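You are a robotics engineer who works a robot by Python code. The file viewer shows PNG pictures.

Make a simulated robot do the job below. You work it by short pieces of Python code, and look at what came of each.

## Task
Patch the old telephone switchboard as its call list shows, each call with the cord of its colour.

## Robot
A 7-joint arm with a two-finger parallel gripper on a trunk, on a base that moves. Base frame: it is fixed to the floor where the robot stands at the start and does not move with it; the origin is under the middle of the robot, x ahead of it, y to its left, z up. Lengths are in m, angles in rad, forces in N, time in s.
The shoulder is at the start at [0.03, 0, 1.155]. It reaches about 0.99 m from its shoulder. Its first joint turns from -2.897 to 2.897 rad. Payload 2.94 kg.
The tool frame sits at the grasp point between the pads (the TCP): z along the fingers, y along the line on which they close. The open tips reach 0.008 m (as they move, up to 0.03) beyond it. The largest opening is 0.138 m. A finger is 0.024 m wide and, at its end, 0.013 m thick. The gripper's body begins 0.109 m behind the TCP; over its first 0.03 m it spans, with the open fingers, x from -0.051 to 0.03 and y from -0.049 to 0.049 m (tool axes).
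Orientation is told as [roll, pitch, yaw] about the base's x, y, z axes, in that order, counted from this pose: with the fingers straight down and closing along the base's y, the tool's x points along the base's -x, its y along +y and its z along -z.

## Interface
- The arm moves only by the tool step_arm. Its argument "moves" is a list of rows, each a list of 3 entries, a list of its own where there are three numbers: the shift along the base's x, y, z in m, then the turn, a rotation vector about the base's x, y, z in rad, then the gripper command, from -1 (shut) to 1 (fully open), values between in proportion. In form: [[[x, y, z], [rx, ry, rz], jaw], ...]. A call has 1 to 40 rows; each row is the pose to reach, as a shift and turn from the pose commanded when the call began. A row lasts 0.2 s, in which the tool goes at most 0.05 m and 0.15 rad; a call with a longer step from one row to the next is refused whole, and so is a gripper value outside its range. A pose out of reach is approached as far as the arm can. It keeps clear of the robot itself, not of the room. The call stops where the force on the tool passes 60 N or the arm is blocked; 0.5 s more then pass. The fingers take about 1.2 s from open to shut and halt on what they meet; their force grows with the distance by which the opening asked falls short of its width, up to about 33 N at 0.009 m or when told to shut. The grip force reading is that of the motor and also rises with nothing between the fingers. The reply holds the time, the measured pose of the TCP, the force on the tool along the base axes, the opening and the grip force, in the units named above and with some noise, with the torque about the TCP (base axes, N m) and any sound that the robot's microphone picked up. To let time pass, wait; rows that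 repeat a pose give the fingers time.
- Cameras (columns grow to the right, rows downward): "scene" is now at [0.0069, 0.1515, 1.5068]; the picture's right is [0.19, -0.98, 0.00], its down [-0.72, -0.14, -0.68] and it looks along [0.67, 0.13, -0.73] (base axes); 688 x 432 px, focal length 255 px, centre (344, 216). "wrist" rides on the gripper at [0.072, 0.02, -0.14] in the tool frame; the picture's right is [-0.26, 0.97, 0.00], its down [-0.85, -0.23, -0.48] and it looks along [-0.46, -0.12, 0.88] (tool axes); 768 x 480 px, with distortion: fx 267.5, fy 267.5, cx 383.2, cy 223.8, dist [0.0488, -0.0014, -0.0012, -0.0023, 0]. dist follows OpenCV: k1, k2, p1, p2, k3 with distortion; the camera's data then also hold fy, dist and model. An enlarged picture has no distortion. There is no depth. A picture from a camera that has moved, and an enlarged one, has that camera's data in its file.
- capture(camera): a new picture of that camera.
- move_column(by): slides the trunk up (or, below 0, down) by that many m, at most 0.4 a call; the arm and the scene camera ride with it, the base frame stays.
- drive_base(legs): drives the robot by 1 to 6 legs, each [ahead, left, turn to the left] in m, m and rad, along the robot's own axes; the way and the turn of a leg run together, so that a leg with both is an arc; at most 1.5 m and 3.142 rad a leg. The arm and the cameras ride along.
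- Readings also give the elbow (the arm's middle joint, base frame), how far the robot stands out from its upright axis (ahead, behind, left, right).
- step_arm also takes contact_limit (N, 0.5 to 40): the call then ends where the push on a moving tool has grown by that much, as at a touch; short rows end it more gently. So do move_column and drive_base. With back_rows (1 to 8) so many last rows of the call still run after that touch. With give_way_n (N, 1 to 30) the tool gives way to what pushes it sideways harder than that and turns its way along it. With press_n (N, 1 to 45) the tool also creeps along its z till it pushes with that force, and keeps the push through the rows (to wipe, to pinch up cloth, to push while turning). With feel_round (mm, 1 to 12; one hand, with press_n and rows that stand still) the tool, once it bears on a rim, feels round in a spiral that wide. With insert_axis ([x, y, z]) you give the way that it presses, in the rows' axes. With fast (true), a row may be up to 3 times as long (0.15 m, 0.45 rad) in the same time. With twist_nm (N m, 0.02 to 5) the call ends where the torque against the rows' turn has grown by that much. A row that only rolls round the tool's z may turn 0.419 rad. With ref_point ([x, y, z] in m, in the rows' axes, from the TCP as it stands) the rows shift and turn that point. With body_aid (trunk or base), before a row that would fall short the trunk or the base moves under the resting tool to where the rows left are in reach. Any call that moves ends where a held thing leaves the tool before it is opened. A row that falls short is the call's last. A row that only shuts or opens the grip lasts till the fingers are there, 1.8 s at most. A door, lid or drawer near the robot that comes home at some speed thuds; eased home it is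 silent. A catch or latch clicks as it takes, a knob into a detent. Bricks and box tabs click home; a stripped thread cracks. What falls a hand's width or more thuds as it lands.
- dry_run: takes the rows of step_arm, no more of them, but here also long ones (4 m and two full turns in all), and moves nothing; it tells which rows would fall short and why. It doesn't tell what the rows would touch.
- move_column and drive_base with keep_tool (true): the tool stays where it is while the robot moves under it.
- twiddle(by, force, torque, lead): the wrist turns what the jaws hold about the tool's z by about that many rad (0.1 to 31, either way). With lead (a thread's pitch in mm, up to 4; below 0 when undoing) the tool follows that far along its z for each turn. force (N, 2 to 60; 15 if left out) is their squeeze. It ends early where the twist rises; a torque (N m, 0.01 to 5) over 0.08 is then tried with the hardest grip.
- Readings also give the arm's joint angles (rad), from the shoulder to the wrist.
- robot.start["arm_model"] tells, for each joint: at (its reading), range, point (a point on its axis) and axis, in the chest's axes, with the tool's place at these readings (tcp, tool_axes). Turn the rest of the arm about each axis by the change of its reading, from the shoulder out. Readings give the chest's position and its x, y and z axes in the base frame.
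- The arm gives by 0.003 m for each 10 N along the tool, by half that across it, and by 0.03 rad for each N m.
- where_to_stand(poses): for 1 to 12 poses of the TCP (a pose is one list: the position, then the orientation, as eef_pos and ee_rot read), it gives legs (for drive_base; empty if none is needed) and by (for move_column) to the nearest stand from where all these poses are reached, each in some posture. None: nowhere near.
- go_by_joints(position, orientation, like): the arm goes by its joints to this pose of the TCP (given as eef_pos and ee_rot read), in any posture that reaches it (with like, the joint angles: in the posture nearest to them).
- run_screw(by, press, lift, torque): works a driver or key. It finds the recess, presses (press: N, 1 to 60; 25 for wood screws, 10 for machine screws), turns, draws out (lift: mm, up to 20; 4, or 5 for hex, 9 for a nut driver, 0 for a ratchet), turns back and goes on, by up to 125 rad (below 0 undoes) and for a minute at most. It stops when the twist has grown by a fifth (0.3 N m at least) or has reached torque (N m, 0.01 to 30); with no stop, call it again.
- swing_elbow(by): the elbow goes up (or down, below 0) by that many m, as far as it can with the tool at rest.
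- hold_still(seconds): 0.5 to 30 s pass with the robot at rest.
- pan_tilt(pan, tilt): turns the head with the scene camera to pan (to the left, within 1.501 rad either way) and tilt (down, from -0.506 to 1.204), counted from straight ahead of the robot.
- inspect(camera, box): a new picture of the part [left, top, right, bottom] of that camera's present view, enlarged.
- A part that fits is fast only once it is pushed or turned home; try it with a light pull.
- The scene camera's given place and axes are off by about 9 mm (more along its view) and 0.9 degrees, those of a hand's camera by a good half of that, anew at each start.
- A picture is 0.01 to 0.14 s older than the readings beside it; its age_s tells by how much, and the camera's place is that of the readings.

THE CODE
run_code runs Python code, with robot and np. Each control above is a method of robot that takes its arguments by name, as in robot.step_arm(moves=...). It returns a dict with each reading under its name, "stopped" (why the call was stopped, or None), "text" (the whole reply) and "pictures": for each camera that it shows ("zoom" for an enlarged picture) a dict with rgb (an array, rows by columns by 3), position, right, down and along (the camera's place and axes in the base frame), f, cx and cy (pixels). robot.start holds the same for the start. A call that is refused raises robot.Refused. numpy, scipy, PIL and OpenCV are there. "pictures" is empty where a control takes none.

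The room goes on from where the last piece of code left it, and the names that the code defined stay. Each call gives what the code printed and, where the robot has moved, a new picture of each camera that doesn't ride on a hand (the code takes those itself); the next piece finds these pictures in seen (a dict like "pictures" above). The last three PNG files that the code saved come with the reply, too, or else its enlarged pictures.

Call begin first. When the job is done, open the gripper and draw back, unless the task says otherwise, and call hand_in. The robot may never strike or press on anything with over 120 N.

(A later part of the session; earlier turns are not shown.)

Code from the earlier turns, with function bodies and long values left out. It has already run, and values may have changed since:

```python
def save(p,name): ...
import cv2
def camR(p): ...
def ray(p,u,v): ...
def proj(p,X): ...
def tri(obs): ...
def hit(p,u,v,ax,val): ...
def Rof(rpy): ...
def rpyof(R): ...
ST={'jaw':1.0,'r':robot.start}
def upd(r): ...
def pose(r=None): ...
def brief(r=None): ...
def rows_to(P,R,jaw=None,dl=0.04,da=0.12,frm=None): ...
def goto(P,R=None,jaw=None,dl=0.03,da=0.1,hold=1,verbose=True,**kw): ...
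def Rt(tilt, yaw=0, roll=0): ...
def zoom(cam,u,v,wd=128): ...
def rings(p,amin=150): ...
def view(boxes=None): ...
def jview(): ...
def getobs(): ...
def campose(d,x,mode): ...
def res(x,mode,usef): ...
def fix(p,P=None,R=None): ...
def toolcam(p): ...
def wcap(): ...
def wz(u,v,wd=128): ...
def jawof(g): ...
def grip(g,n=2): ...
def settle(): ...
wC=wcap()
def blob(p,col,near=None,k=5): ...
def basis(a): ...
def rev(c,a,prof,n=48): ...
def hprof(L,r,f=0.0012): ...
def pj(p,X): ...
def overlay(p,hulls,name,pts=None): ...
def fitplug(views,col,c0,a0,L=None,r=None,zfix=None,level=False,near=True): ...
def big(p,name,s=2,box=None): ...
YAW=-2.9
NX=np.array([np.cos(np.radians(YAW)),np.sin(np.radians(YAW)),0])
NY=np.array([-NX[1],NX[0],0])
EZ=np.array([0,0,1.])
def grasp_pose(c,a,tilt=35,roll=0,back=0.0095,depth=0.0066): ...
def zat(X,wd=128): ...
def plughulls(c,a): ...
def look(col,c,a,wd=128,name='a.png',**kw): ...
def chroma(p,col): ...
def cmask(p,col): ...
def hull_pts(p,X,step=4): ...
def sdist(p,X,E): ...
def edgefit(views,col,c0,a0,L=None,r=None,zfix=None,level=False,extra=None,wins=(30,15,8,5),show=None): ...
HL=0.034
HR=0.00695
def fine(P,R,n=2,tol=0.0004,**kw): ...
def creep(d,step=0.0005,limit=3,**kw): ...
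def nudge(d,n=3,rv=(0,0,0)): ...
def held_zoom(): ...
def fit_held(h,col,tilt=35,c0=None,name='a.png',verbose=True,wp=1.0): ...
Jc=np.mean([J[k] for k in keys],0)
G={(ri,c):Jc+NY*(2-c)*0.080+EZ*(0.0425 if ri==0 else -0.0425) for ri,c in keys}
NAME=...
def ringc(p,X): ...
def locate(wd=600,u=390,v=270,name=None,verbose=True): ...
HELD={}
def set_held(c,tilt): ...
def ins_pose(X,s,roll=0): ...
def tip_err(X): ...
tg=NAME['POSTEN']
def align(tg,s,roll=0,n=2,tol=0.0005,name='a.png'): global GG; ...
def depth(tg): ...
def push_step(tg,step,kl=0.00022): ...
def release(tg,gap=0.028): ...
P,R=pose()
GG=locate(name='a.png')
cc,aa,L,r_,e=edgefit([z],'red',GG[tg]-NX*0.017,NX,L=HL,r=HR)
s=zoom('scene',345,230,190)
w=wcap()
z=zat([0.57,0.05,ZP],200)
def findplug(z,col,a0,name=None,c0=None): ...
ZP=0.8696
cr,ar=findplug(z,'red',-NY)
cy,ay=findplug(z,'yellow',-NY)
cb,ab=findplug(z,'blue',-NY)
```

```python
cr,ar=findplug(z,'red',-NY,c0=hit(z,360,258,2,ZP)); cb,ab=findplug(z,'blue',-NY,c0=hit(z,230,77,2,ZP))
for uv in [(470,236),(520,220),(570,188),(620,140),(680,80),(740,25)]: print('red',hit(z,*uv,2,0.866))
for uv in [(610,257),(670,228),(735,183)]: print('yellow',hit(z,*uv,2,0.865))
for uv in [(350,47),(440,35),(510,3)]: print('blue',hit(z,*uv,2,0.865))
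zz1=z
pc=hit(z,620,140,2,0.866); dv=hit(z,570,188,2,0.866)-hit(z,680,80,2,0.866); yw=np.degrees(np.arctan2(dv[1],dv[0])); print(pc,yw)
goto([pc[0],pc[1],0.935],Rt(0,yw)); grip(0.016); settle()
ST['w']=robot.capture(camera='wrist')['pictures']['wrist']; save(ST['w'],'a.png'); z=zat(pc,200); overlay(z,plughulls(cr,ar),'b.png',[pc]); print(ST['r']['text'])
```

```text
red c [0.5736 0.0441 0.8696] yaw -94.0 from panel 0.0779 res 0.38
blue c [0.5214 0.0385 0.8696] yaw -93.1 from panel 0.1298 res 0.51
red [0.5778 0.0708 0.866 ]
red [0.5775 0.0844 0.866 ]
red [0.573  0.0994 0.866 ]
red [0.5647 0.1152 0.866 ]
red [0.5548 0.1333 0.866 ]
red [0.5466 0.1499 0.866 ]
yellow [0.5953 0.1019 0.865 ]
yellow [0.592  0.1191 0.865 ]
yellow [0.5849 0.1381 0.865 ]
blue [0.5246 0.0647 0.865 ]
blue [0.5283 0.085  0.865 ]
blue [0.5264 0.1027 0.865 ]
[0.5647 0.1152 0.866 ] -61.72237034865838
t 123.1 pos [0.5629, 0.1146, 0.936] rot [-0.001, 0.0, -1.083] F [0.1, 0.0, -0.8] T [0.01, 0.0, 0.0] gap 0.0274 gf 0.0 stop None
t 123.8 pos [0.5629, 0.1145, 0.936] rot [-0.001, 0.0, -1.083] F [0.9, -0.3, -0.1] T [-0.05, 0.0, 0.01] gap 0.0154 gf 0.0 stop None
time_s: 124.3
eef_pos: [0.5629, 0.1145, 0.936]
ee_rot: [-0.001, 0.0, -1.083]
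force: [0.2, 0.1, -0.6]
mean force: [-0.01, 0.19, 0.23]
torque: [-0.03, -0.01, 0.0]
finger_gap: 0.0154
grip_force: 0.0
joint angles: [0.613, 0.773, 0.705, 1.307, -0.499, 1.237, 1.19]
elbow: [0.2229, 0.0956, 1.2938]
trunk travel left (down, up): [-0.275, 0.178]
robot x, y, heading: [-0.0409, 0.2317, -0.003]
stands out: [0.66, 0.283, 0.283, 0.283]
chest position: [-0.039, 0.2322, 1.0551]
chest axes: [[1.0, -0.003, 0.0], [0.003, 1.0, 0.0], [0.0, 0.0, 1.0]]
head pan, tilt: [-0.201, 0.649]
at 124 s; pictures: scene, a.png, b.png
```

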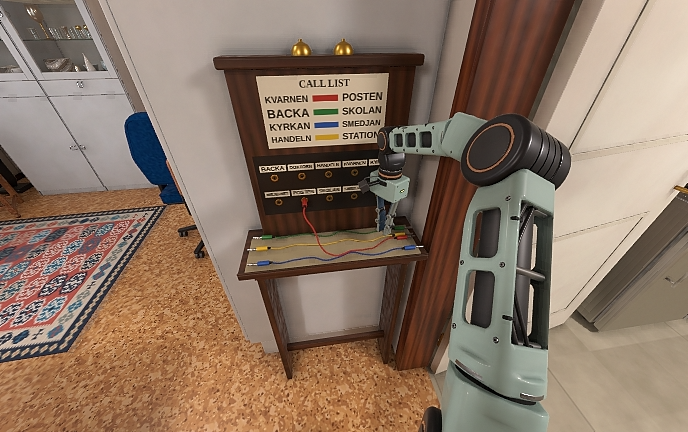

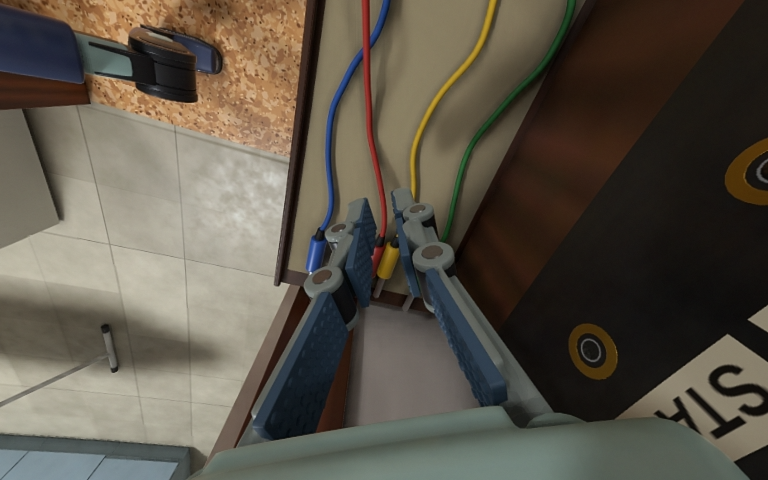

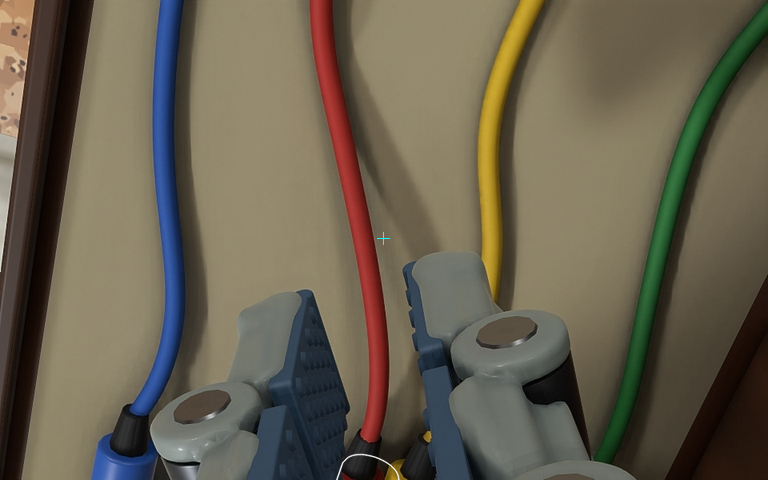

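```python
for zc in (0.865,0.869,0.873,0.877):
    A=hit(z,345,170,2,zc);B=hit(z,376,310,2,zc); Q=hit(zz1,620,140,2,zc); n=np.cross(B-A,EZ); n/=np.linalg.norm(n); print(zc,Q,(Q-A)@n*1e3)
zc=0.870; pc=hit(z,362,238,2,zc); print(pc)
R=Rt(0,yw); fine(np.r_[pc[:2],0.905],R)
r=creep([0,0,-0.012],step=0.001,limit=3)
if not r['stopped']: r=creep([0,0,-0.008],step=0.0004,limit=2.5)
settle(); z=wz(385,215,200); save(z,'a.png')
```

```text
0.865 [0.5652 0.115  0.865 ] -5.172961653699205
0.869 [0.5635 0.1157 0.869 ] -3.5649168697173943
0.873 [0.5617 0.1163 0.873 ] -1.9568720857354864
0.877 [0.56  0.117 0.877] -0.3488273017536266
[0.5601 0.1156 0.87  ]
t 126.9 pos [0.5592, 0.1173, 0.9053] rot [0.0, -0.002, -1.073] F [-0.4, -1.0, -0.4] T [-0.03, 0.0, -0.01] gap 0.0154 gf 0.1 stop None
t 129.6 pos [0.5596, 0.1163, 0.893] rot [0.0, -0.002, -1.073] F [-1.4, -0.4, -0.2] T [0.05, -0.02, -0.03] gap 0.0154 gf 0.0 stop None
t 132.8 pos [0.5599, 0.117, 0.8879] rot [0.0, -0.002, -1.073] F [-0.4, 0.0, 0.5] T [0.03, -0.04, 0.01] gap 0.0154 gf 0.0 stop stopped in row 13: the force on the tool changed by as much as was asked; the commanded pose now lies on the row's line, as far along as the tool got
at 133 s; pictures: scene, a.png
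```

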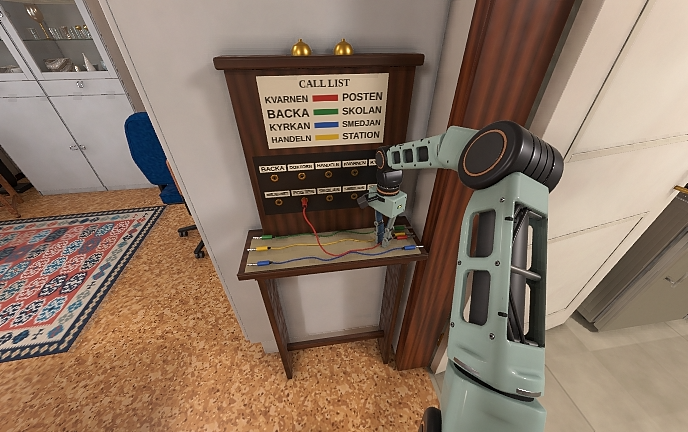

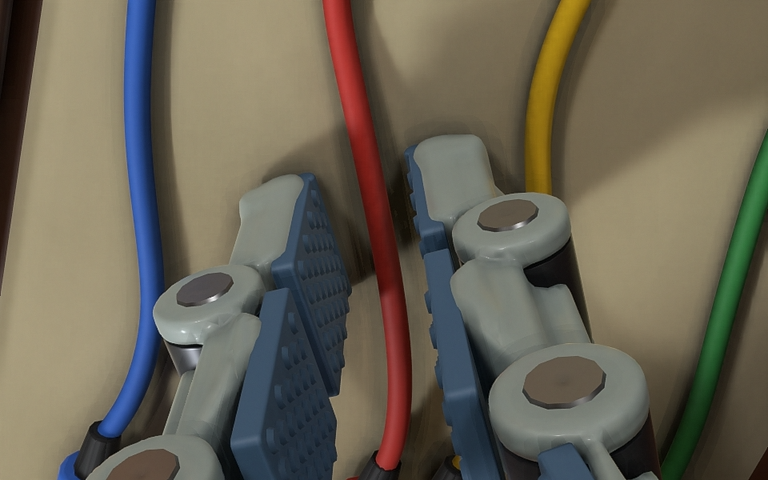

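```python
nudge([0,0,0.001]); grip(0.001,2)
p=pose()[0]; goto(p+[0,0,0.004],dl=0.002,verbose=False); goto(p+[-0.018,0.014,0.006],dl=0.002); settle()
z=wz(385,240,200); save(z,'a.png'); s=zoom('scene',395,240,115); save(s,'b.png')
```

```text
pos [0.5601, 0.1175, 0.8894] meanF [-0.08, 0.12, -0.03] T [0.01, -0.02, 0.0] gap 0.0154 None
t 135.5 pos [0.56, 0.1175, 0.8893] rot [0.0, -0.002, -1.073] F [0.7, -0.6, -0.7] T [0.0, 0.0, 0.0] gap 0.0027 gf 32.8 stop None
t 139.5 pos [0.5434, 0.1314, 0.8951] rot [0.0, -0.002, -1.073] F [-0.8, 0.0, -0.8] T [0.03, 0.03, -0.01] gap 0.0027 gf 33.1 stop None
at 140 s; pictures: scene, a.png, b.png
```

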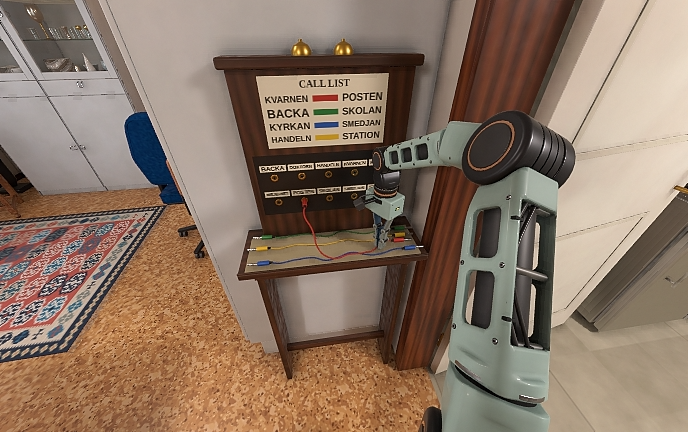

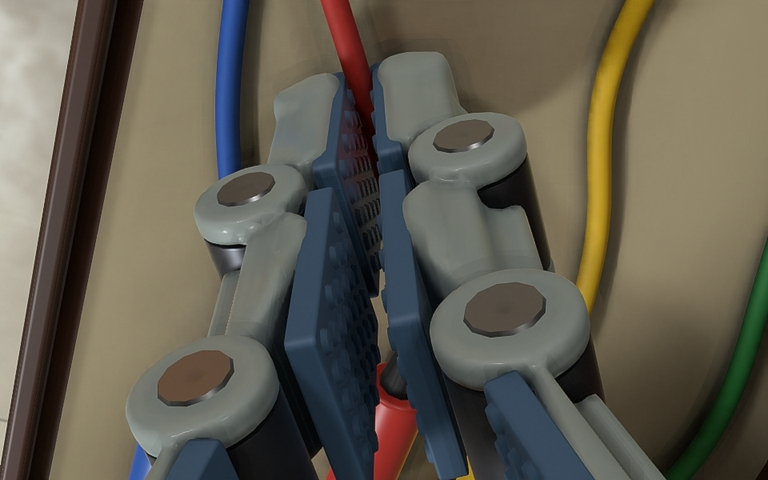

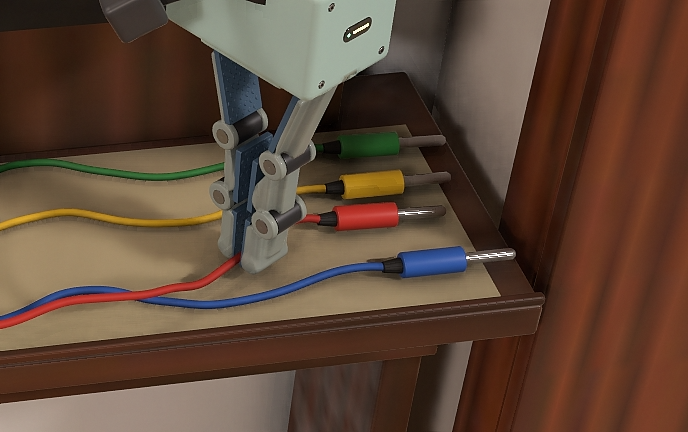

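```python
p=pose()[0]; goto(p+[-0.006,0.002,-0.003],dl=0.002); grip(0.012); settle()
goto(pose()[0]+[0,0,0.05],dl=0.01); settle()
s=zoom('scene',395,240,115); save(s,'b.png')
ST['w']=robot.capture(camera='wrist')['pictures']['wrist']; z=zat([0.555,0.06,ZP],200); save(z,'a.png')
```

```text
t 141.1 pos [0.5371, 0.1325, 0.892] rot [0.0, -0.002, -1.073] F [0.0, -0.2, 0.0] T [-0.02, 0.0, 0.0] gap 0.0027 gf 33.6 stop None
t 141.9 pos [0.5378, 0.1334, 0.892] rot [0.0, -0.002, -1.073] F [0.3, -1.0, -0.5] T [0.02, 0.01, -0.02] gap 0.012 gf 0.0 stop None
t 144.2 pos [0.5372, 0.1337, 0.9423] rot [0.0, -0.002, -1.073] F [-0.5, 0.4, 0.6] T [0.02, 0.01, -0.01] gap 0.012 gf 0.1 stop None
at 145 s; pictures: scene, b.png, a.png
```

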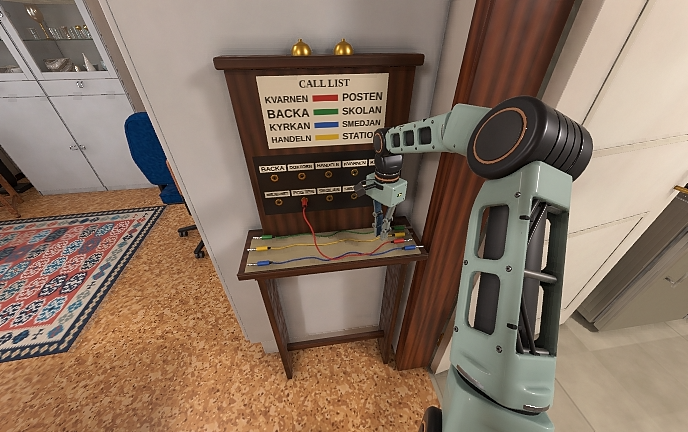

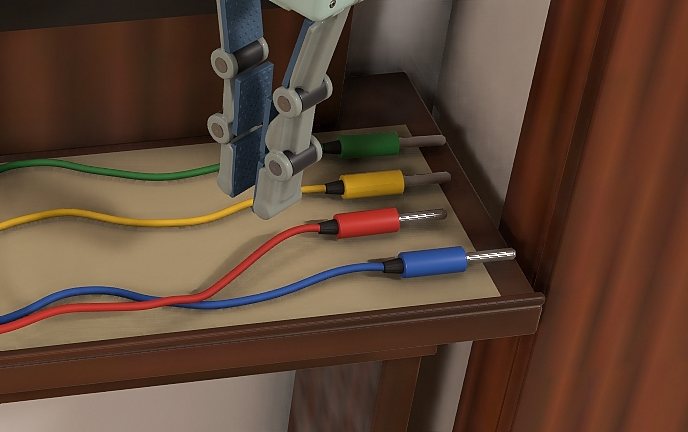

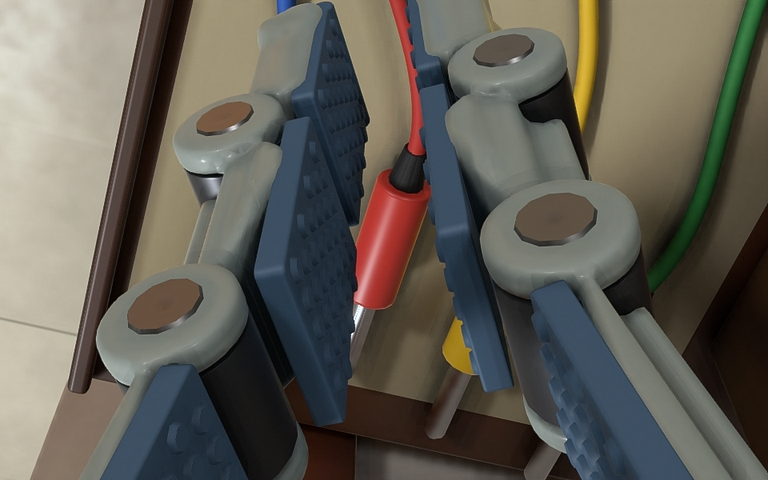

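```python
cr,ar=findplug(z,'red',-NY,c0=hit(z,388,240,2,ZP))
LC=np.array([0.012,0,0.0254])
def refit(col,c,a,name='a.png'):
    z=zat(np.array(c)+0.005*np.array(a),128); return (*findplug(z,col,a,name,c0=c),z)
def zat(X,wd=128):
    uv=proj(fix(ST['w']),np.array(X)); return wz(uv[0],uv[1],wd)
def hover(col,c,a,tilt=35,roll=0,gap=0.020,h1=0.04,h2=0.016,back=0.008):
    Pg,Rg=grasp_pose(c,a,tilt,roll,back); r=goto(Pg+[0,0,h1],Rg,dl=0.015,da=0.07)
    if r['stopped']: raise Exception('stopped')
    if abs(ST['r']['finger_gap']-gap)>0.002: grip(gap)
    settle(); c,a,z=refit(col,c,a)
    Pg,Rg=grasp_pose(c,a,tilt,roll,back); r=goto(Pg+[0,0,h2],Rg,dl=0.008,hold=2,contact_limit=5); settle(); c,a,z=refit(col,c,a)
    P,R=pose(); print('in tool',R.T@(c-P),R.T@a)
    return c,a
cr,ar=hover('red',cr,ar); print(ST['r']['joint angles'],ST['r']['elbow'])
```

```text
red c [0.5555 0.0606 0.8696] yaw -91.6 from panel 0.0968 res 0.34
t 147.5 pos [0.5551, 0.0726, 0.9315] rot [0.007, -0.601, -1.605] F [0.2, 0.2, -0.8] T [0.03, -0.01, 0.0] gap 0.012 gf 0.0 stop None
t 148.3 pos [0.5552, 0.0727, 0.9314] rot [0.006, -0.603, -1.604] F [0.3, 0.4, 0.7] T [0.01, 0.0, 0.0] gap 0.0203 gf 0.1 stop None
red c [0.5533 0.06   0.8696] yaw -91.6 from panel 0.0990 res 0.04
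t 150.6 pos [0.5542, 0.0714, 0.9055] rot [-0.004, -0.611, -1.599] F [0.1, 1.2, -0.2] T [0.0, -0.06, 0.03] gap 0.0203 gf 0.0 stop None
red c [0.5544 0.0608 0.8696] yaw -91.8 from panel 0.0980 res 0.87
in tool [0.0119 0.0004 0.0354] [-0.8191 -0.0019  0.5737]
[0.216, 0.744, 0.326, 1.463, -0.911, 1.204, 2.084] [0.2494, 0.1829, 1.2996]
at 151 s; pictures: scene, a.png
```

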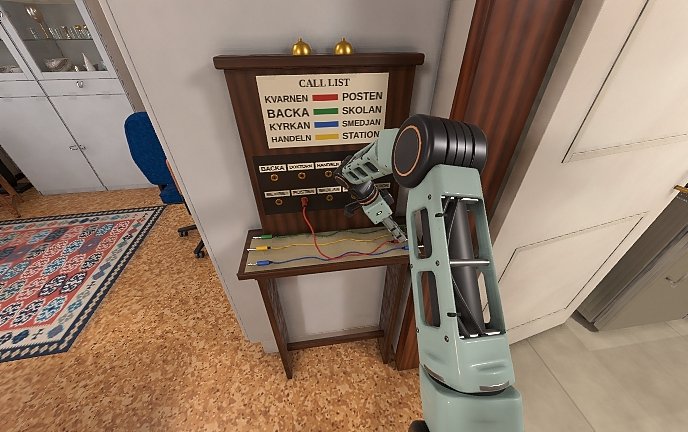

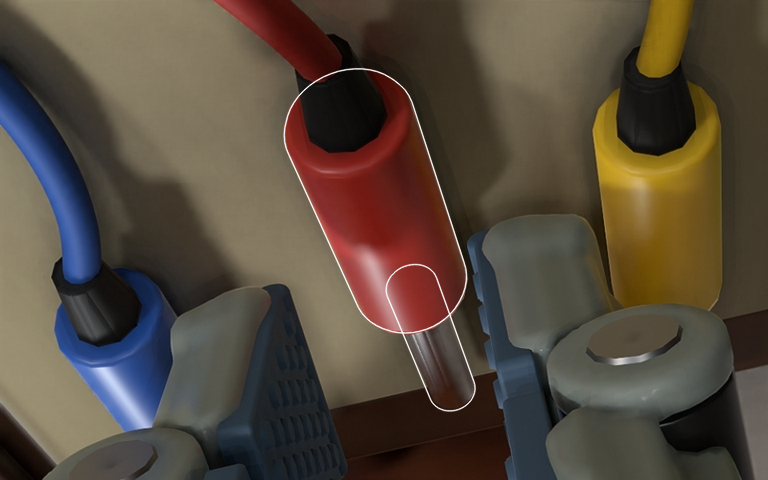

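```python
def descend_grip(col,c,a,tilt=35,roll=0,back=0.008):
    Pg,Rg=grasp_pose(c,a,tilt,roll,back)
    r=creep(Pg+[0,0,0.003]-pose()[0],step=0.001,limit=3)
    if not r['stopped']: r=creep([0,0,-0.006],step=0.0004,limit=2.5)
    settle(); print('above plan mm',(pose()[0]-Pg)*1e3, ST['r']['mean force'])
    if pose()[0][2]-Pg[2]>0.003: save(held_zoom(),'a.png'); raise Exception('stopped high')
    nudge([0,0,0.0005]); c,a,z=refit(col,c,a); P,R=pose(); ct,at=R.T@(c-P),R.T@a; print('in tool',ct,at)
    grip(0,3); settle(); print(ST['r']['mean force'])
    return ct,at
ct,at=descend_grip('red',cr,ar)
goto(pose()[0]+[0,0,0.05],dl=0.01); settle(); h=held_zoom(); hc,ha=fit_held(h,'red',c0=ct*[1,0,1],name='b.png')
```

```text
t 153.8 pos [0.5538, 0.0756, 0.8927] rot [-0.002, -0.611, -1.599] F [0.2, -0.6, 0.1] T [0.0, -0.01, 0.05] gap 0.0203 gf 0.0 stop None
t 156.6 pos [0.5528, 0.0749, 0.8902] rot [-0.002, -0.611, -1.599] F [0.5, -0.2, 0.1] T [0.01, 0.01, -0.02] gap 0.0203 gf 0.1 stop stopped in row 11: the force on the tool changed by as much as was asked; the commanded pose now lies on the row's line, as far along as the tool got
above plan mm [-1.9788  1.4076 -0.4894] [0.1, -0.41, -0.15]
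pos [0.5538, 0.0745, 0.892] meanF [0.26, -0.09, 0.03] T [-0.01, 0.05, 0.02] gap 0.0203 None
red c [0.5536 0.0597 0.8696] yaw -91.5 from panel 0.0986 res 0.60
in tool [0.0007 0.0003 0.0269] [-0.8191  0.0037  0.5737]
t 159.5 pos [0.5538, 0.0745, 0.8919] rot [-0.002, -0.611, -1.599] F [0.0, 0.7, 0.5] T [0.0, 0.01, 0.03] gap 0.0144 gf 32.8 stop None
[0.0, -0.33, 0.25]
t 161.7 pos [0.5523, 0.0765, 0.9416] rot [-0.003, -0.613, -1.599] F [0.9, -0.4, -0.1] T [0.0, 0.02, 0.02] gap 0.0144 gf 32.2 stop None
held c [ 0.0004 -0.0009  0.0269] a [-0.8254  0.004   0.5645] tilt 34.4 tip [-0.0383 -0.0008  0.0534] res 0.51 n 83
at 162 s; pictures: scene, a.png, b.png
```

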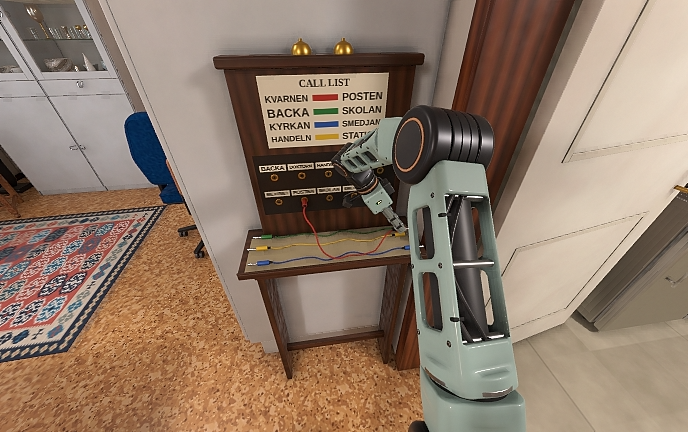

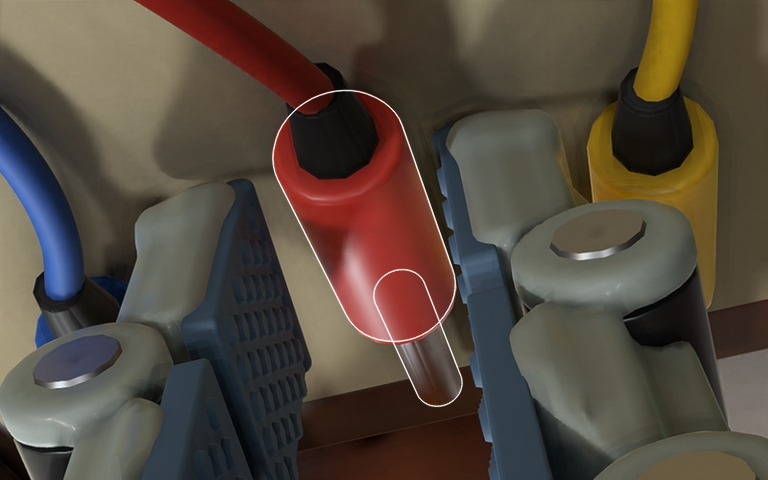

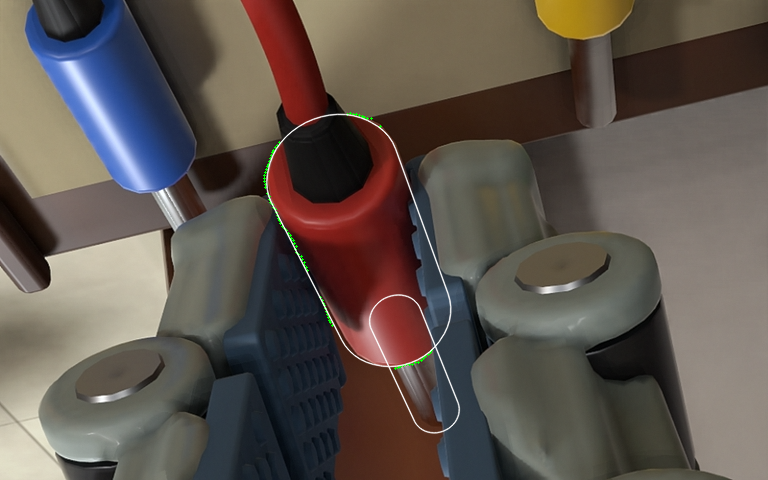

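```python
set_held([0.0010,-0.0003,0.026],35); tg=NAME['KVARNEN']
goto([0.535,0.13,1.02],Rt(35,-50),dl=0.012,da=0.05)
P,R=ins_pose(G[tg],0.03); goto(P,R,dl=0.012,da=0.05); settle()
GG=locate(name='a.png',v=230); tip_err(GG[tg]); fit_held(held_zoom(),'red',c0=HELD['c'],name='b.png')
```

```text
t 165.6 pos [0.5385, 0.1294, 1.021] rot [0.001, -0.616, -0.879] F [0.0, -0.2, -0.5] T [-0.01, 0.0, 0.01] gap 0.0144 gf 32.7 stop None
t 169.4 pos [0.5659, 0.1952, 1.1017] rot [-0.004, -0.606, -0.045] F [-0.1, -0.6, 0.2] T [0.0, -0.06, 0.01] gap 0.0144 gf 32.7 stop None
rings 6 shift mm [-1.75  0.16 -1.61] rot [-0.0003  0.003   0.0008] res px 0.13
tip: out 30.8 left -0.2 up -1.3 mm; axis left 0.2 up -0.3 deg
held c [ 0.002  -0.0003  0.0236] a [-0.8105  0.0016  0.5857] tilt 35.9 tip [-0.0361 -0.0002  0.0511] res 0.16 n 115
at 170 s; pictures: scene, a.png, b.png
```

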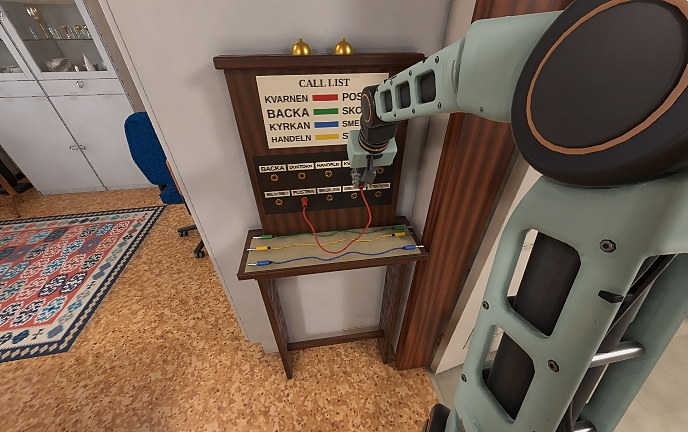

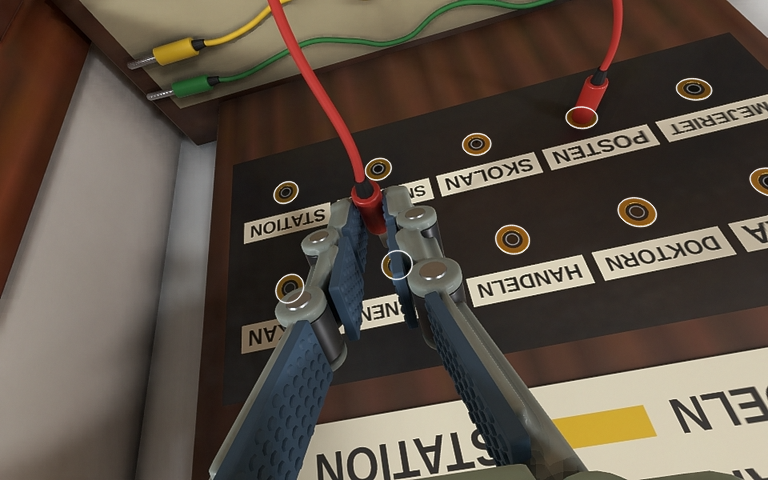

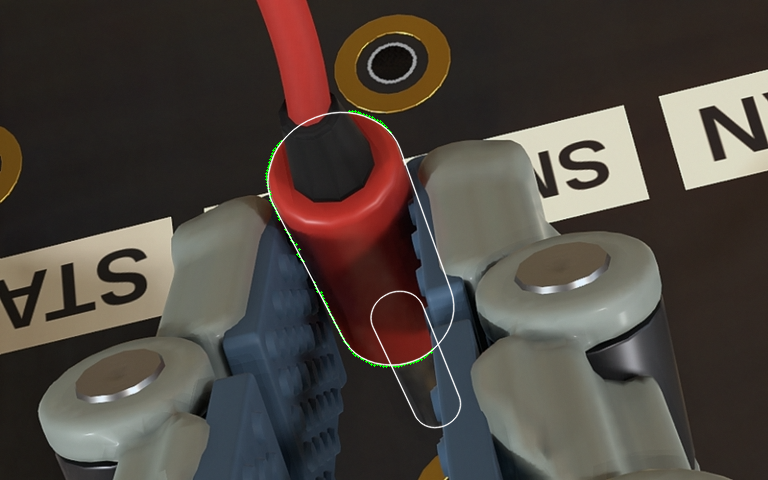

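```python
set_held([0.0016,-0.0003,0.025],35)
def locate(wd=600,u=390,v=None,name=None,verbose=True,_old=locate):
    if v is None: v=230 if pose()[0][2]>1.06 else 270
    return _old(wd,u,v,name,verbose)
def insert(tg):
    global GG
    r=creep(NX*0.012,step=0.0007,limit=5); r=settle(); print(r['mean force']); tip_err(GG[tg])
    if depth(tg)<0.003: save(held_zoom(),'c.png'); raise Exception('not in the hole')
    for i in range(18):
        f=push_step(tg,0.003 if depth(tg)<0.026 else 0.002)
        if f>15: break
    GG=locate(name='a.png'); tip_err(GG[tg]); save(held_zoom(),'c.png')
align(tg,0.004); save(held_zoom(),'b.png'); insert(tg)
```

```text
rings 7 shift mm [-0.5  -0.31  0.25] rot [-0.001   0.0015  0.002 ] res px 0.1
tip: out 3.8 left -1.2 up 0.9 mm; axis left 0.3 up 0.3 deg
rings 7 shift mm [-0.72 -0.31  0.87] rot [-0.0016  0.0019  0.0011] res px 0.08
tip: out 3.8 left -0.1 up -0.1 mm; axis left -0.3 up -0.3 deg
t 176.4 pos [0.5994, 0.1954, 1.1026] rot [-0.005, -0.61, -0.052] F [-0.4, -0.5, 0.8] T [0.0, -0.09, 0.0] gap 0.0144 gf 32.5 stop stopped in row 12: the force on the tool changed by as much as was asked; the commanded pose now lies on the row's line, as far along as the tool got
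[-0.15, -0.37, 1.37]
tip: out -0.5 left 1.8 up -2.2 mm; axis left -0.4 up -0.1 deg
Traceback (most recent call last):
  File "code42", line 14, in <module>
    align(tg,0.004); save(held_zoom(),'b.png'); insert(tg)
                                                ~~~~~~^^^^
  File "code42", line 9, in insert
    if depth(tg)<0.003: save(held_zoom(),'c.png'); raise Exception('not in the hole')
                                                   ^^^^^^^^^^^^^^^^^^^^^^^^^^^^^^^^^^
Exception: not in the hole
at 177 s; pictures: scene, a.png, b.png, c.png
```

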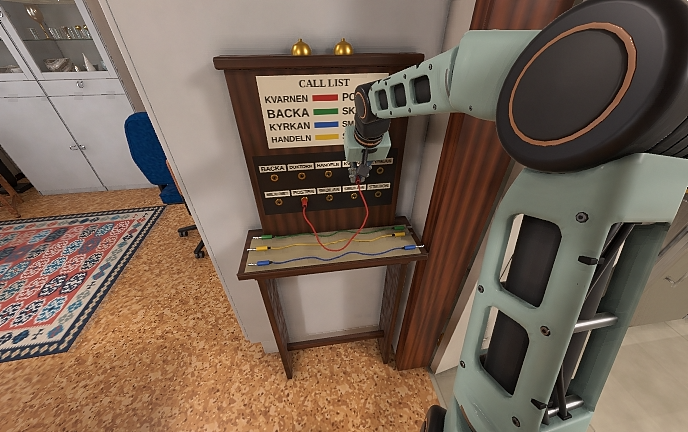

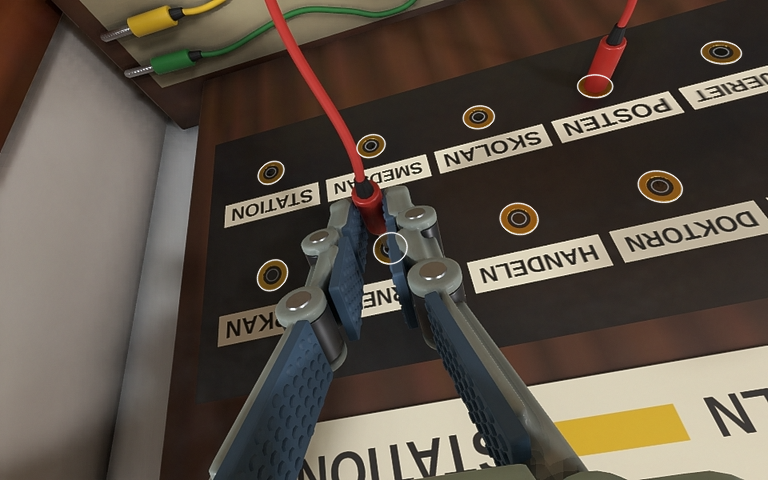

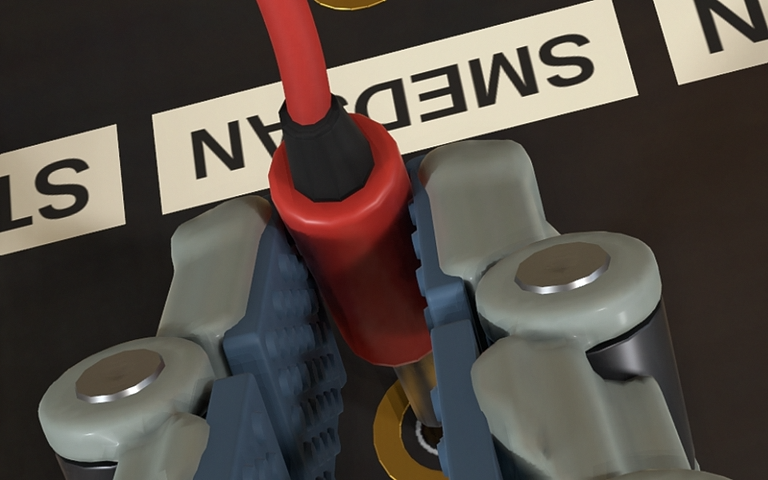

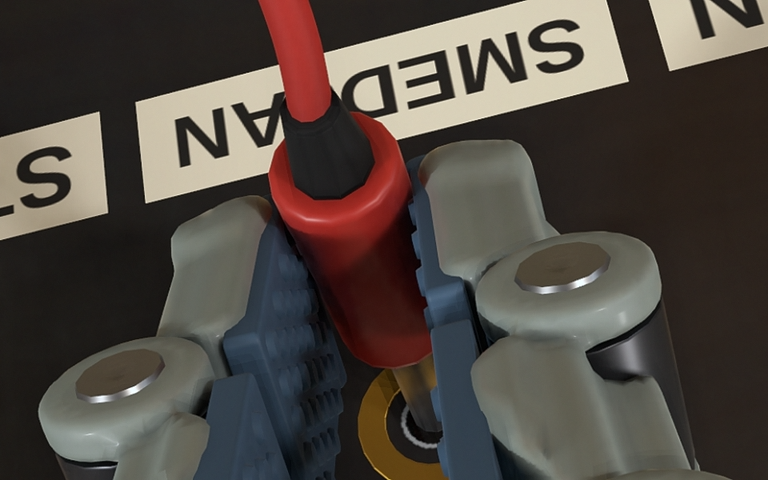

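```python
GG=locate(); d=tip_err(GG[tg]); fit_held(held_zoom(),'red',c0=HELD['c'],name='b.png')
lat=d-NX*(d@NX); nudge(-lat-NX*0.001); GG=locate(); d=tip_err(GG[tg]); save(held_zoom(),'a.png')
```

```text
rings 7 shift mm [-0.74  0.4  -0.83] rot [-0.0013  0.0013  0.0004] res px 0.12
tip: out -0.6 left 1.1 up -0.5 mm; axis left -0.4 up -0.1 deg
held c [ 0.0014 -0.0005  0.0245] a [-0.8174 -0.0076  0.5761] tilt 35.2 tip [-0.037  -0.0008  0.0516] res 0.50 n 113
pos [0.5984, 0.1936, 1.1029] meanF [-0.1, 0.7, 0.03] T [0.01, 0.02, 0.04] gap 0.0144 None
rings 7 shift mm [-1.39 -0.89 -0.18] rot [-0.001   0.0031  0.0008] res px 0.12
tip: out -0.3 left 0.4 up -0.7 mm; axis left -0.3 up -0.4 deg
at 178 s; pictures: scene, b.png, a.png
```

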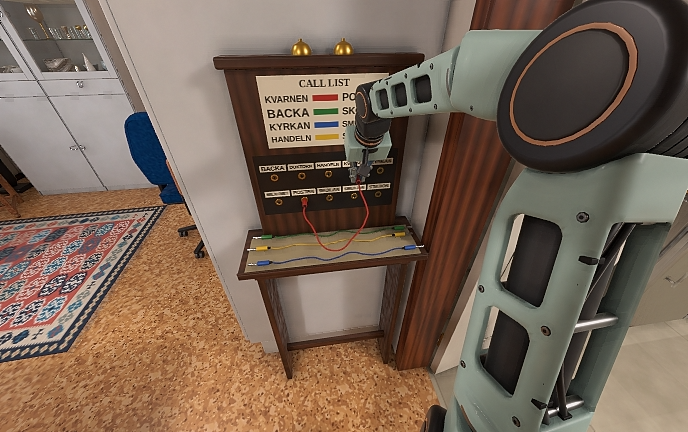

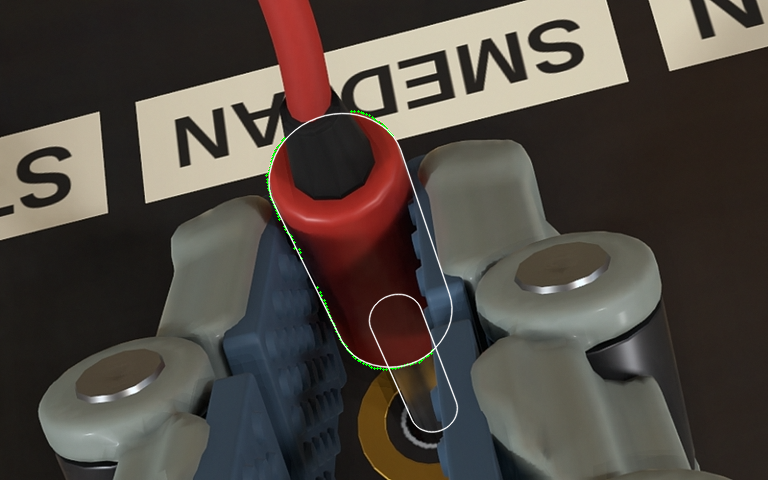

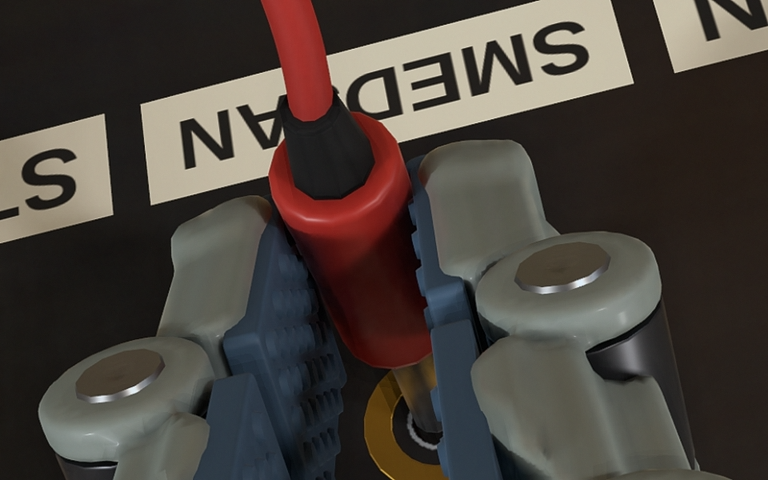

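```python
nudge(EZ*0.0007-NY*0.0003)
for i in range(4):
    f=push_step(tg,0.0015)
    if f>6: break
GG=locate(); tip_err(GG[tg]); save(held_zoom(),'a.png')
```

```text
pos [0.5988, 0.1947, 1.1036] meanF [-0.01, -0.12, -0.21] T [-0.02, 0.0, 0.0] gap 0.0144 None
depth 2.3 Fax 1.2 Fleft 1.5 Fup -0.3 gap 0.0144 [0.02, 0.0, 0.09] None []
depth 3.8 Fax 0.6 Fleft 1.4 Fup -0.5 gap 0.0144 [0.07, -0.01, 0.04] None []
depth 5.7 Fax -0.4 Fleft 0.9 Fup 0.0 gap 0.0144 [0.03, -0.01, 0.07] None []
depth 6.5 Fax 0.4 Fleft 1.0 Fup -1.8 gap 0.0144 [0.05, 0.07, 0.02] None []
rings 7 shift mm [-0.49 -0.65 -0.79] rot [ 0.0002  0.0018 -0.0004] res px 0.1
tip: out -5.8 left 0.5 up 0.7 mm; axis left -0.3 up -0.5 deg
at 184 s; pictures: scene, a.png
```

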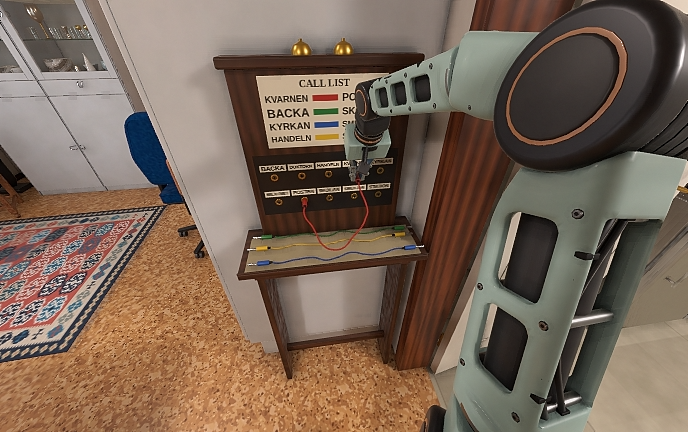

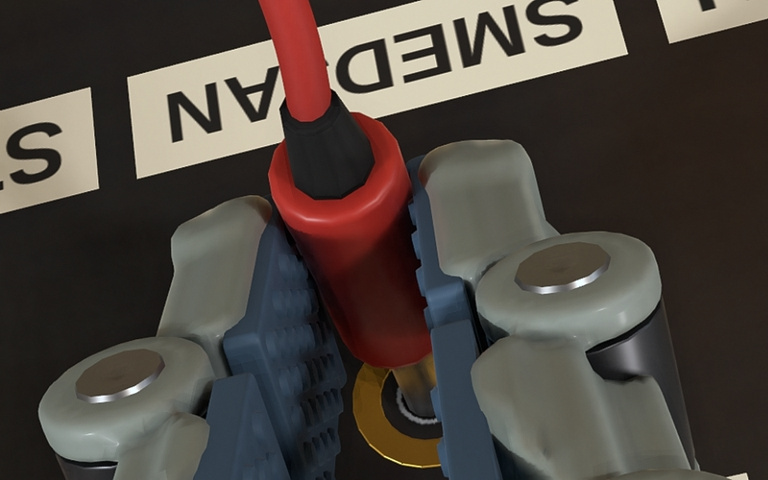

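```python
def home(tg):
    global GG
    for i in range(20):
        f=push_step(tg,0.003 if depth(tg)<0.026 else 0.002)
        if f>14: break
    GG=locate(); d=tip_err(GG[tg]); save(held_zoom(),'c.png'); return d@NX
def backoff(up=0.03):
    P,R=pose(); goto(P-R[:,2]*up-NX*0.005,dl=0.008); goto(pose()[0]-NX*0.05+EZ*0.01,dl=0.015); settle()
def check(tg,name='b.png'):
    global GG
    GG=locate(); z=zat(GG[tg]-NX*0.017,128); overlay(z,[plughulls(GG[tg]-NX*0.017,NX)[0]],name)
dd=home(tg)
if dd>0.0285:
    release(tg); backoff(); check(tg); save(zoom('scene',335,215,200),'a.png')
```

```text
depth 8.0 Fax 0.9 Fleft -0.4 Fup -0.1 gap 0.0144 [0.01, 0.01, -0.02] None []
depth 10.8 Fax 3.9 Fleft -1.0 Fup -0.0 gap 0.0144 [-0.01, 0.08, -0.08] None []
depth 13.6 Fax 2.7 Fleft -0.5 Fup 0.9 gap 0.0144 [-0.04, -0.01, 0.0] None []
depth 15.5 Fax 4.7 Fleft -0.8 Fup 1.2 gap 0.0144 [-0.02, 0.04, 0.0] None []
depth 17.9 Fax 6.4 Fleft -0.7 Fup -0.0 gap 0.0144 [0.0, 0.17, -0.01] None []
depth 18.9 Fax 10.7 Fleft -0.7 Fup 1.7 gap 0.0144 [0.01, 0.2, -0.03] None []
depth 23.0 Fax 9.0 Fleft -0.8 Fup -0.7 gap 0.0144 [0.01, 0.18, 0.0] None []
depth 26.7 Fax 8.9 Fleft 0.3 Fup 0.9 gap 0.0144 [0.06, 0.21, 0.04] None []
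depth 27.5 Fax 8.4 Fleft 0.5 Fup 0.2 gap 0.0144 [0.02, 0.19, 0.04] None ['heard: snap']
depth 29.0 Fax 11.3 Fleft 0.4 Fup 0.7 gap 0.0144 [0.04, 0.26, 0.08] None []
depth 29.0 Fax 17.2 Fleft 0.8 Fup 0.1 gap 0.0144 [-0.02, 0.41, 0.09] None []
rings 6 shift mm [-0.33 -0.69  0.82] rot [0.0003 0.0032 0.0005] res px 0.1
tip: out -28.7 left 0.7 up -0.1 mm; axis left -0.1 up -1.4 deg
depth 28.7 Fax 5.0 Fleft -0.2 Fup -0.3 gap 0.0144 [0.04, 0.18, 0.05] None []
depth 28.7 Fax 2.7 Fleft 0.8 Fup -0.4 gap 0.0144 [0.04, 0.1, 0.05] None []
depth 28.6 Fax -2.4 Fleft 3.3 Fup -0.2 gap 0.0144 [0.1, 0.0, 0.15] None []
t 203.1 pos [0.6279, 0.1928, 1.1031] rot [0.0, -0.607, -0.055] F [-1.1, -0.2, -0.9] T [0.0, -0.01, 0.02] gap 0.0278 gf 0.0 stop None
t 205.1 pos [0.6042, 0.194, 1.1302] rot [0.0, -0.607, -0.055] F [0.4, -0.2, -0.8] T [0.01, 0.01, -0.02] gap 0.0278 gf 0.0 stop None
t 206.4 pos [0.5564, 0.1963, 1.1401] rot [0.001, -0.61, -0.056] F [-0.5, 0.5, -0.3] T [-0.01, 0.03, -0.03] gap 0.0278 gf 0.1 stop None
rings 7 shift mm [-0.24  0.33  0.53] rot [-0.002   0.0011 -0.0016] res px 0.07
at 207 s; pictures: scene, c.png, b.png, a.png
```

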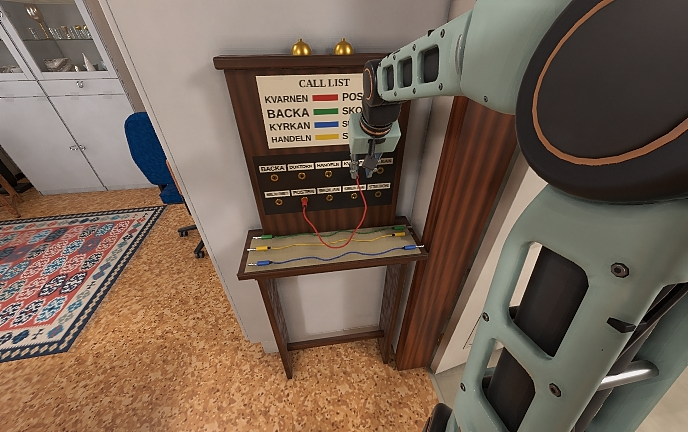

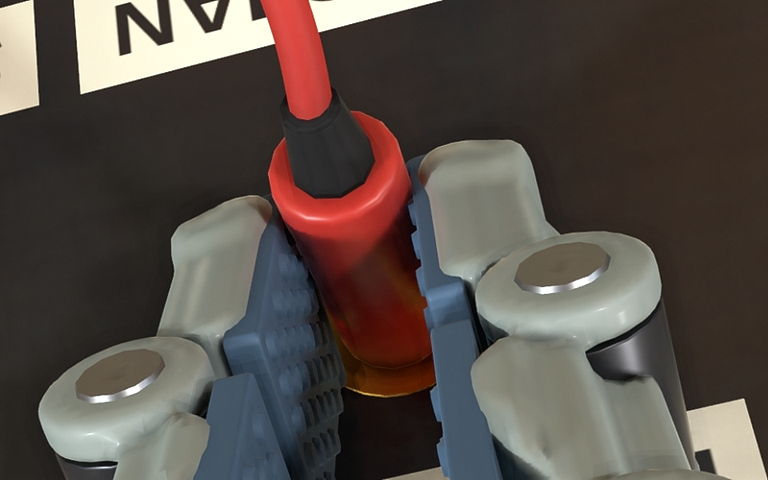

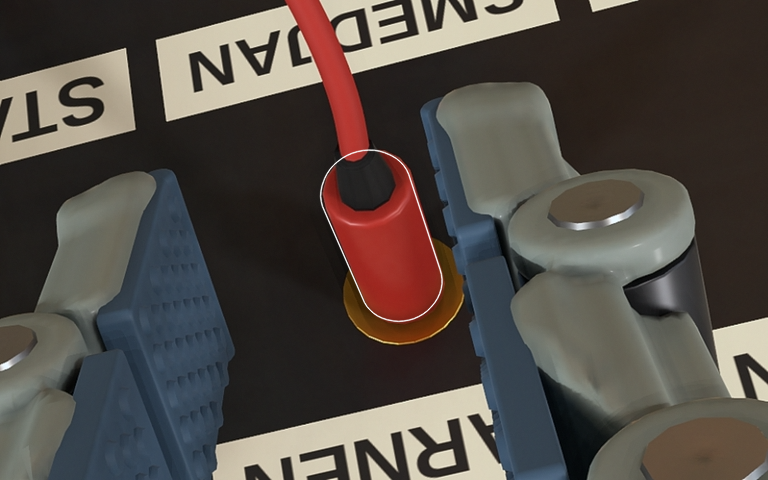

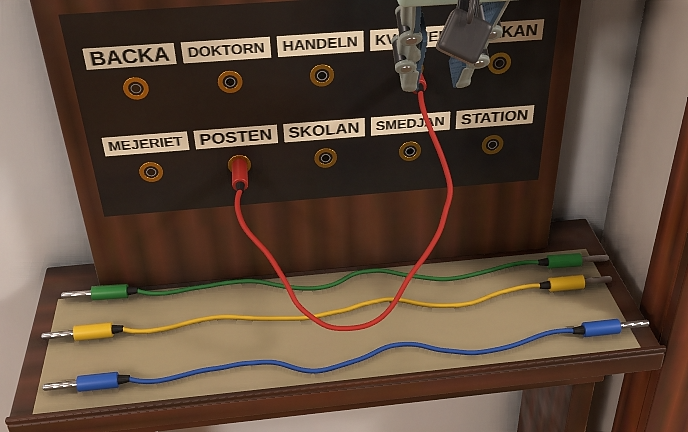

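```python
goto([0.50,0.19,1.10],Rt(25,-25)); settle(); wE=wcap(); big(wE,'a.png')
goto([0.50,0.42,1.10],Rt(25,15)); settle(); wF=wcap(); big(wF,'b.png')
big(wC,'c.png')
```

```text
t 208.4 pos [0.4989, 0.1895, 1.0974] rot [0.0, -0.434, -0.43] F [-0.1, -1.5, 0.1] T [0.04, -0.02, -0.01] gap 0.0278 gf 0.1 stop None
t 211.0 pos [0.4993, 0.4201, 1.0977] rot [0.004, -0.44, 0.257] F [0.9, -0.1, -1.1] T [0.0, -0.02, -0.01] gap 0.0278 gf 0.2 stop None
at 212 s; pictures: scene, a.png, b.png, c.png
```

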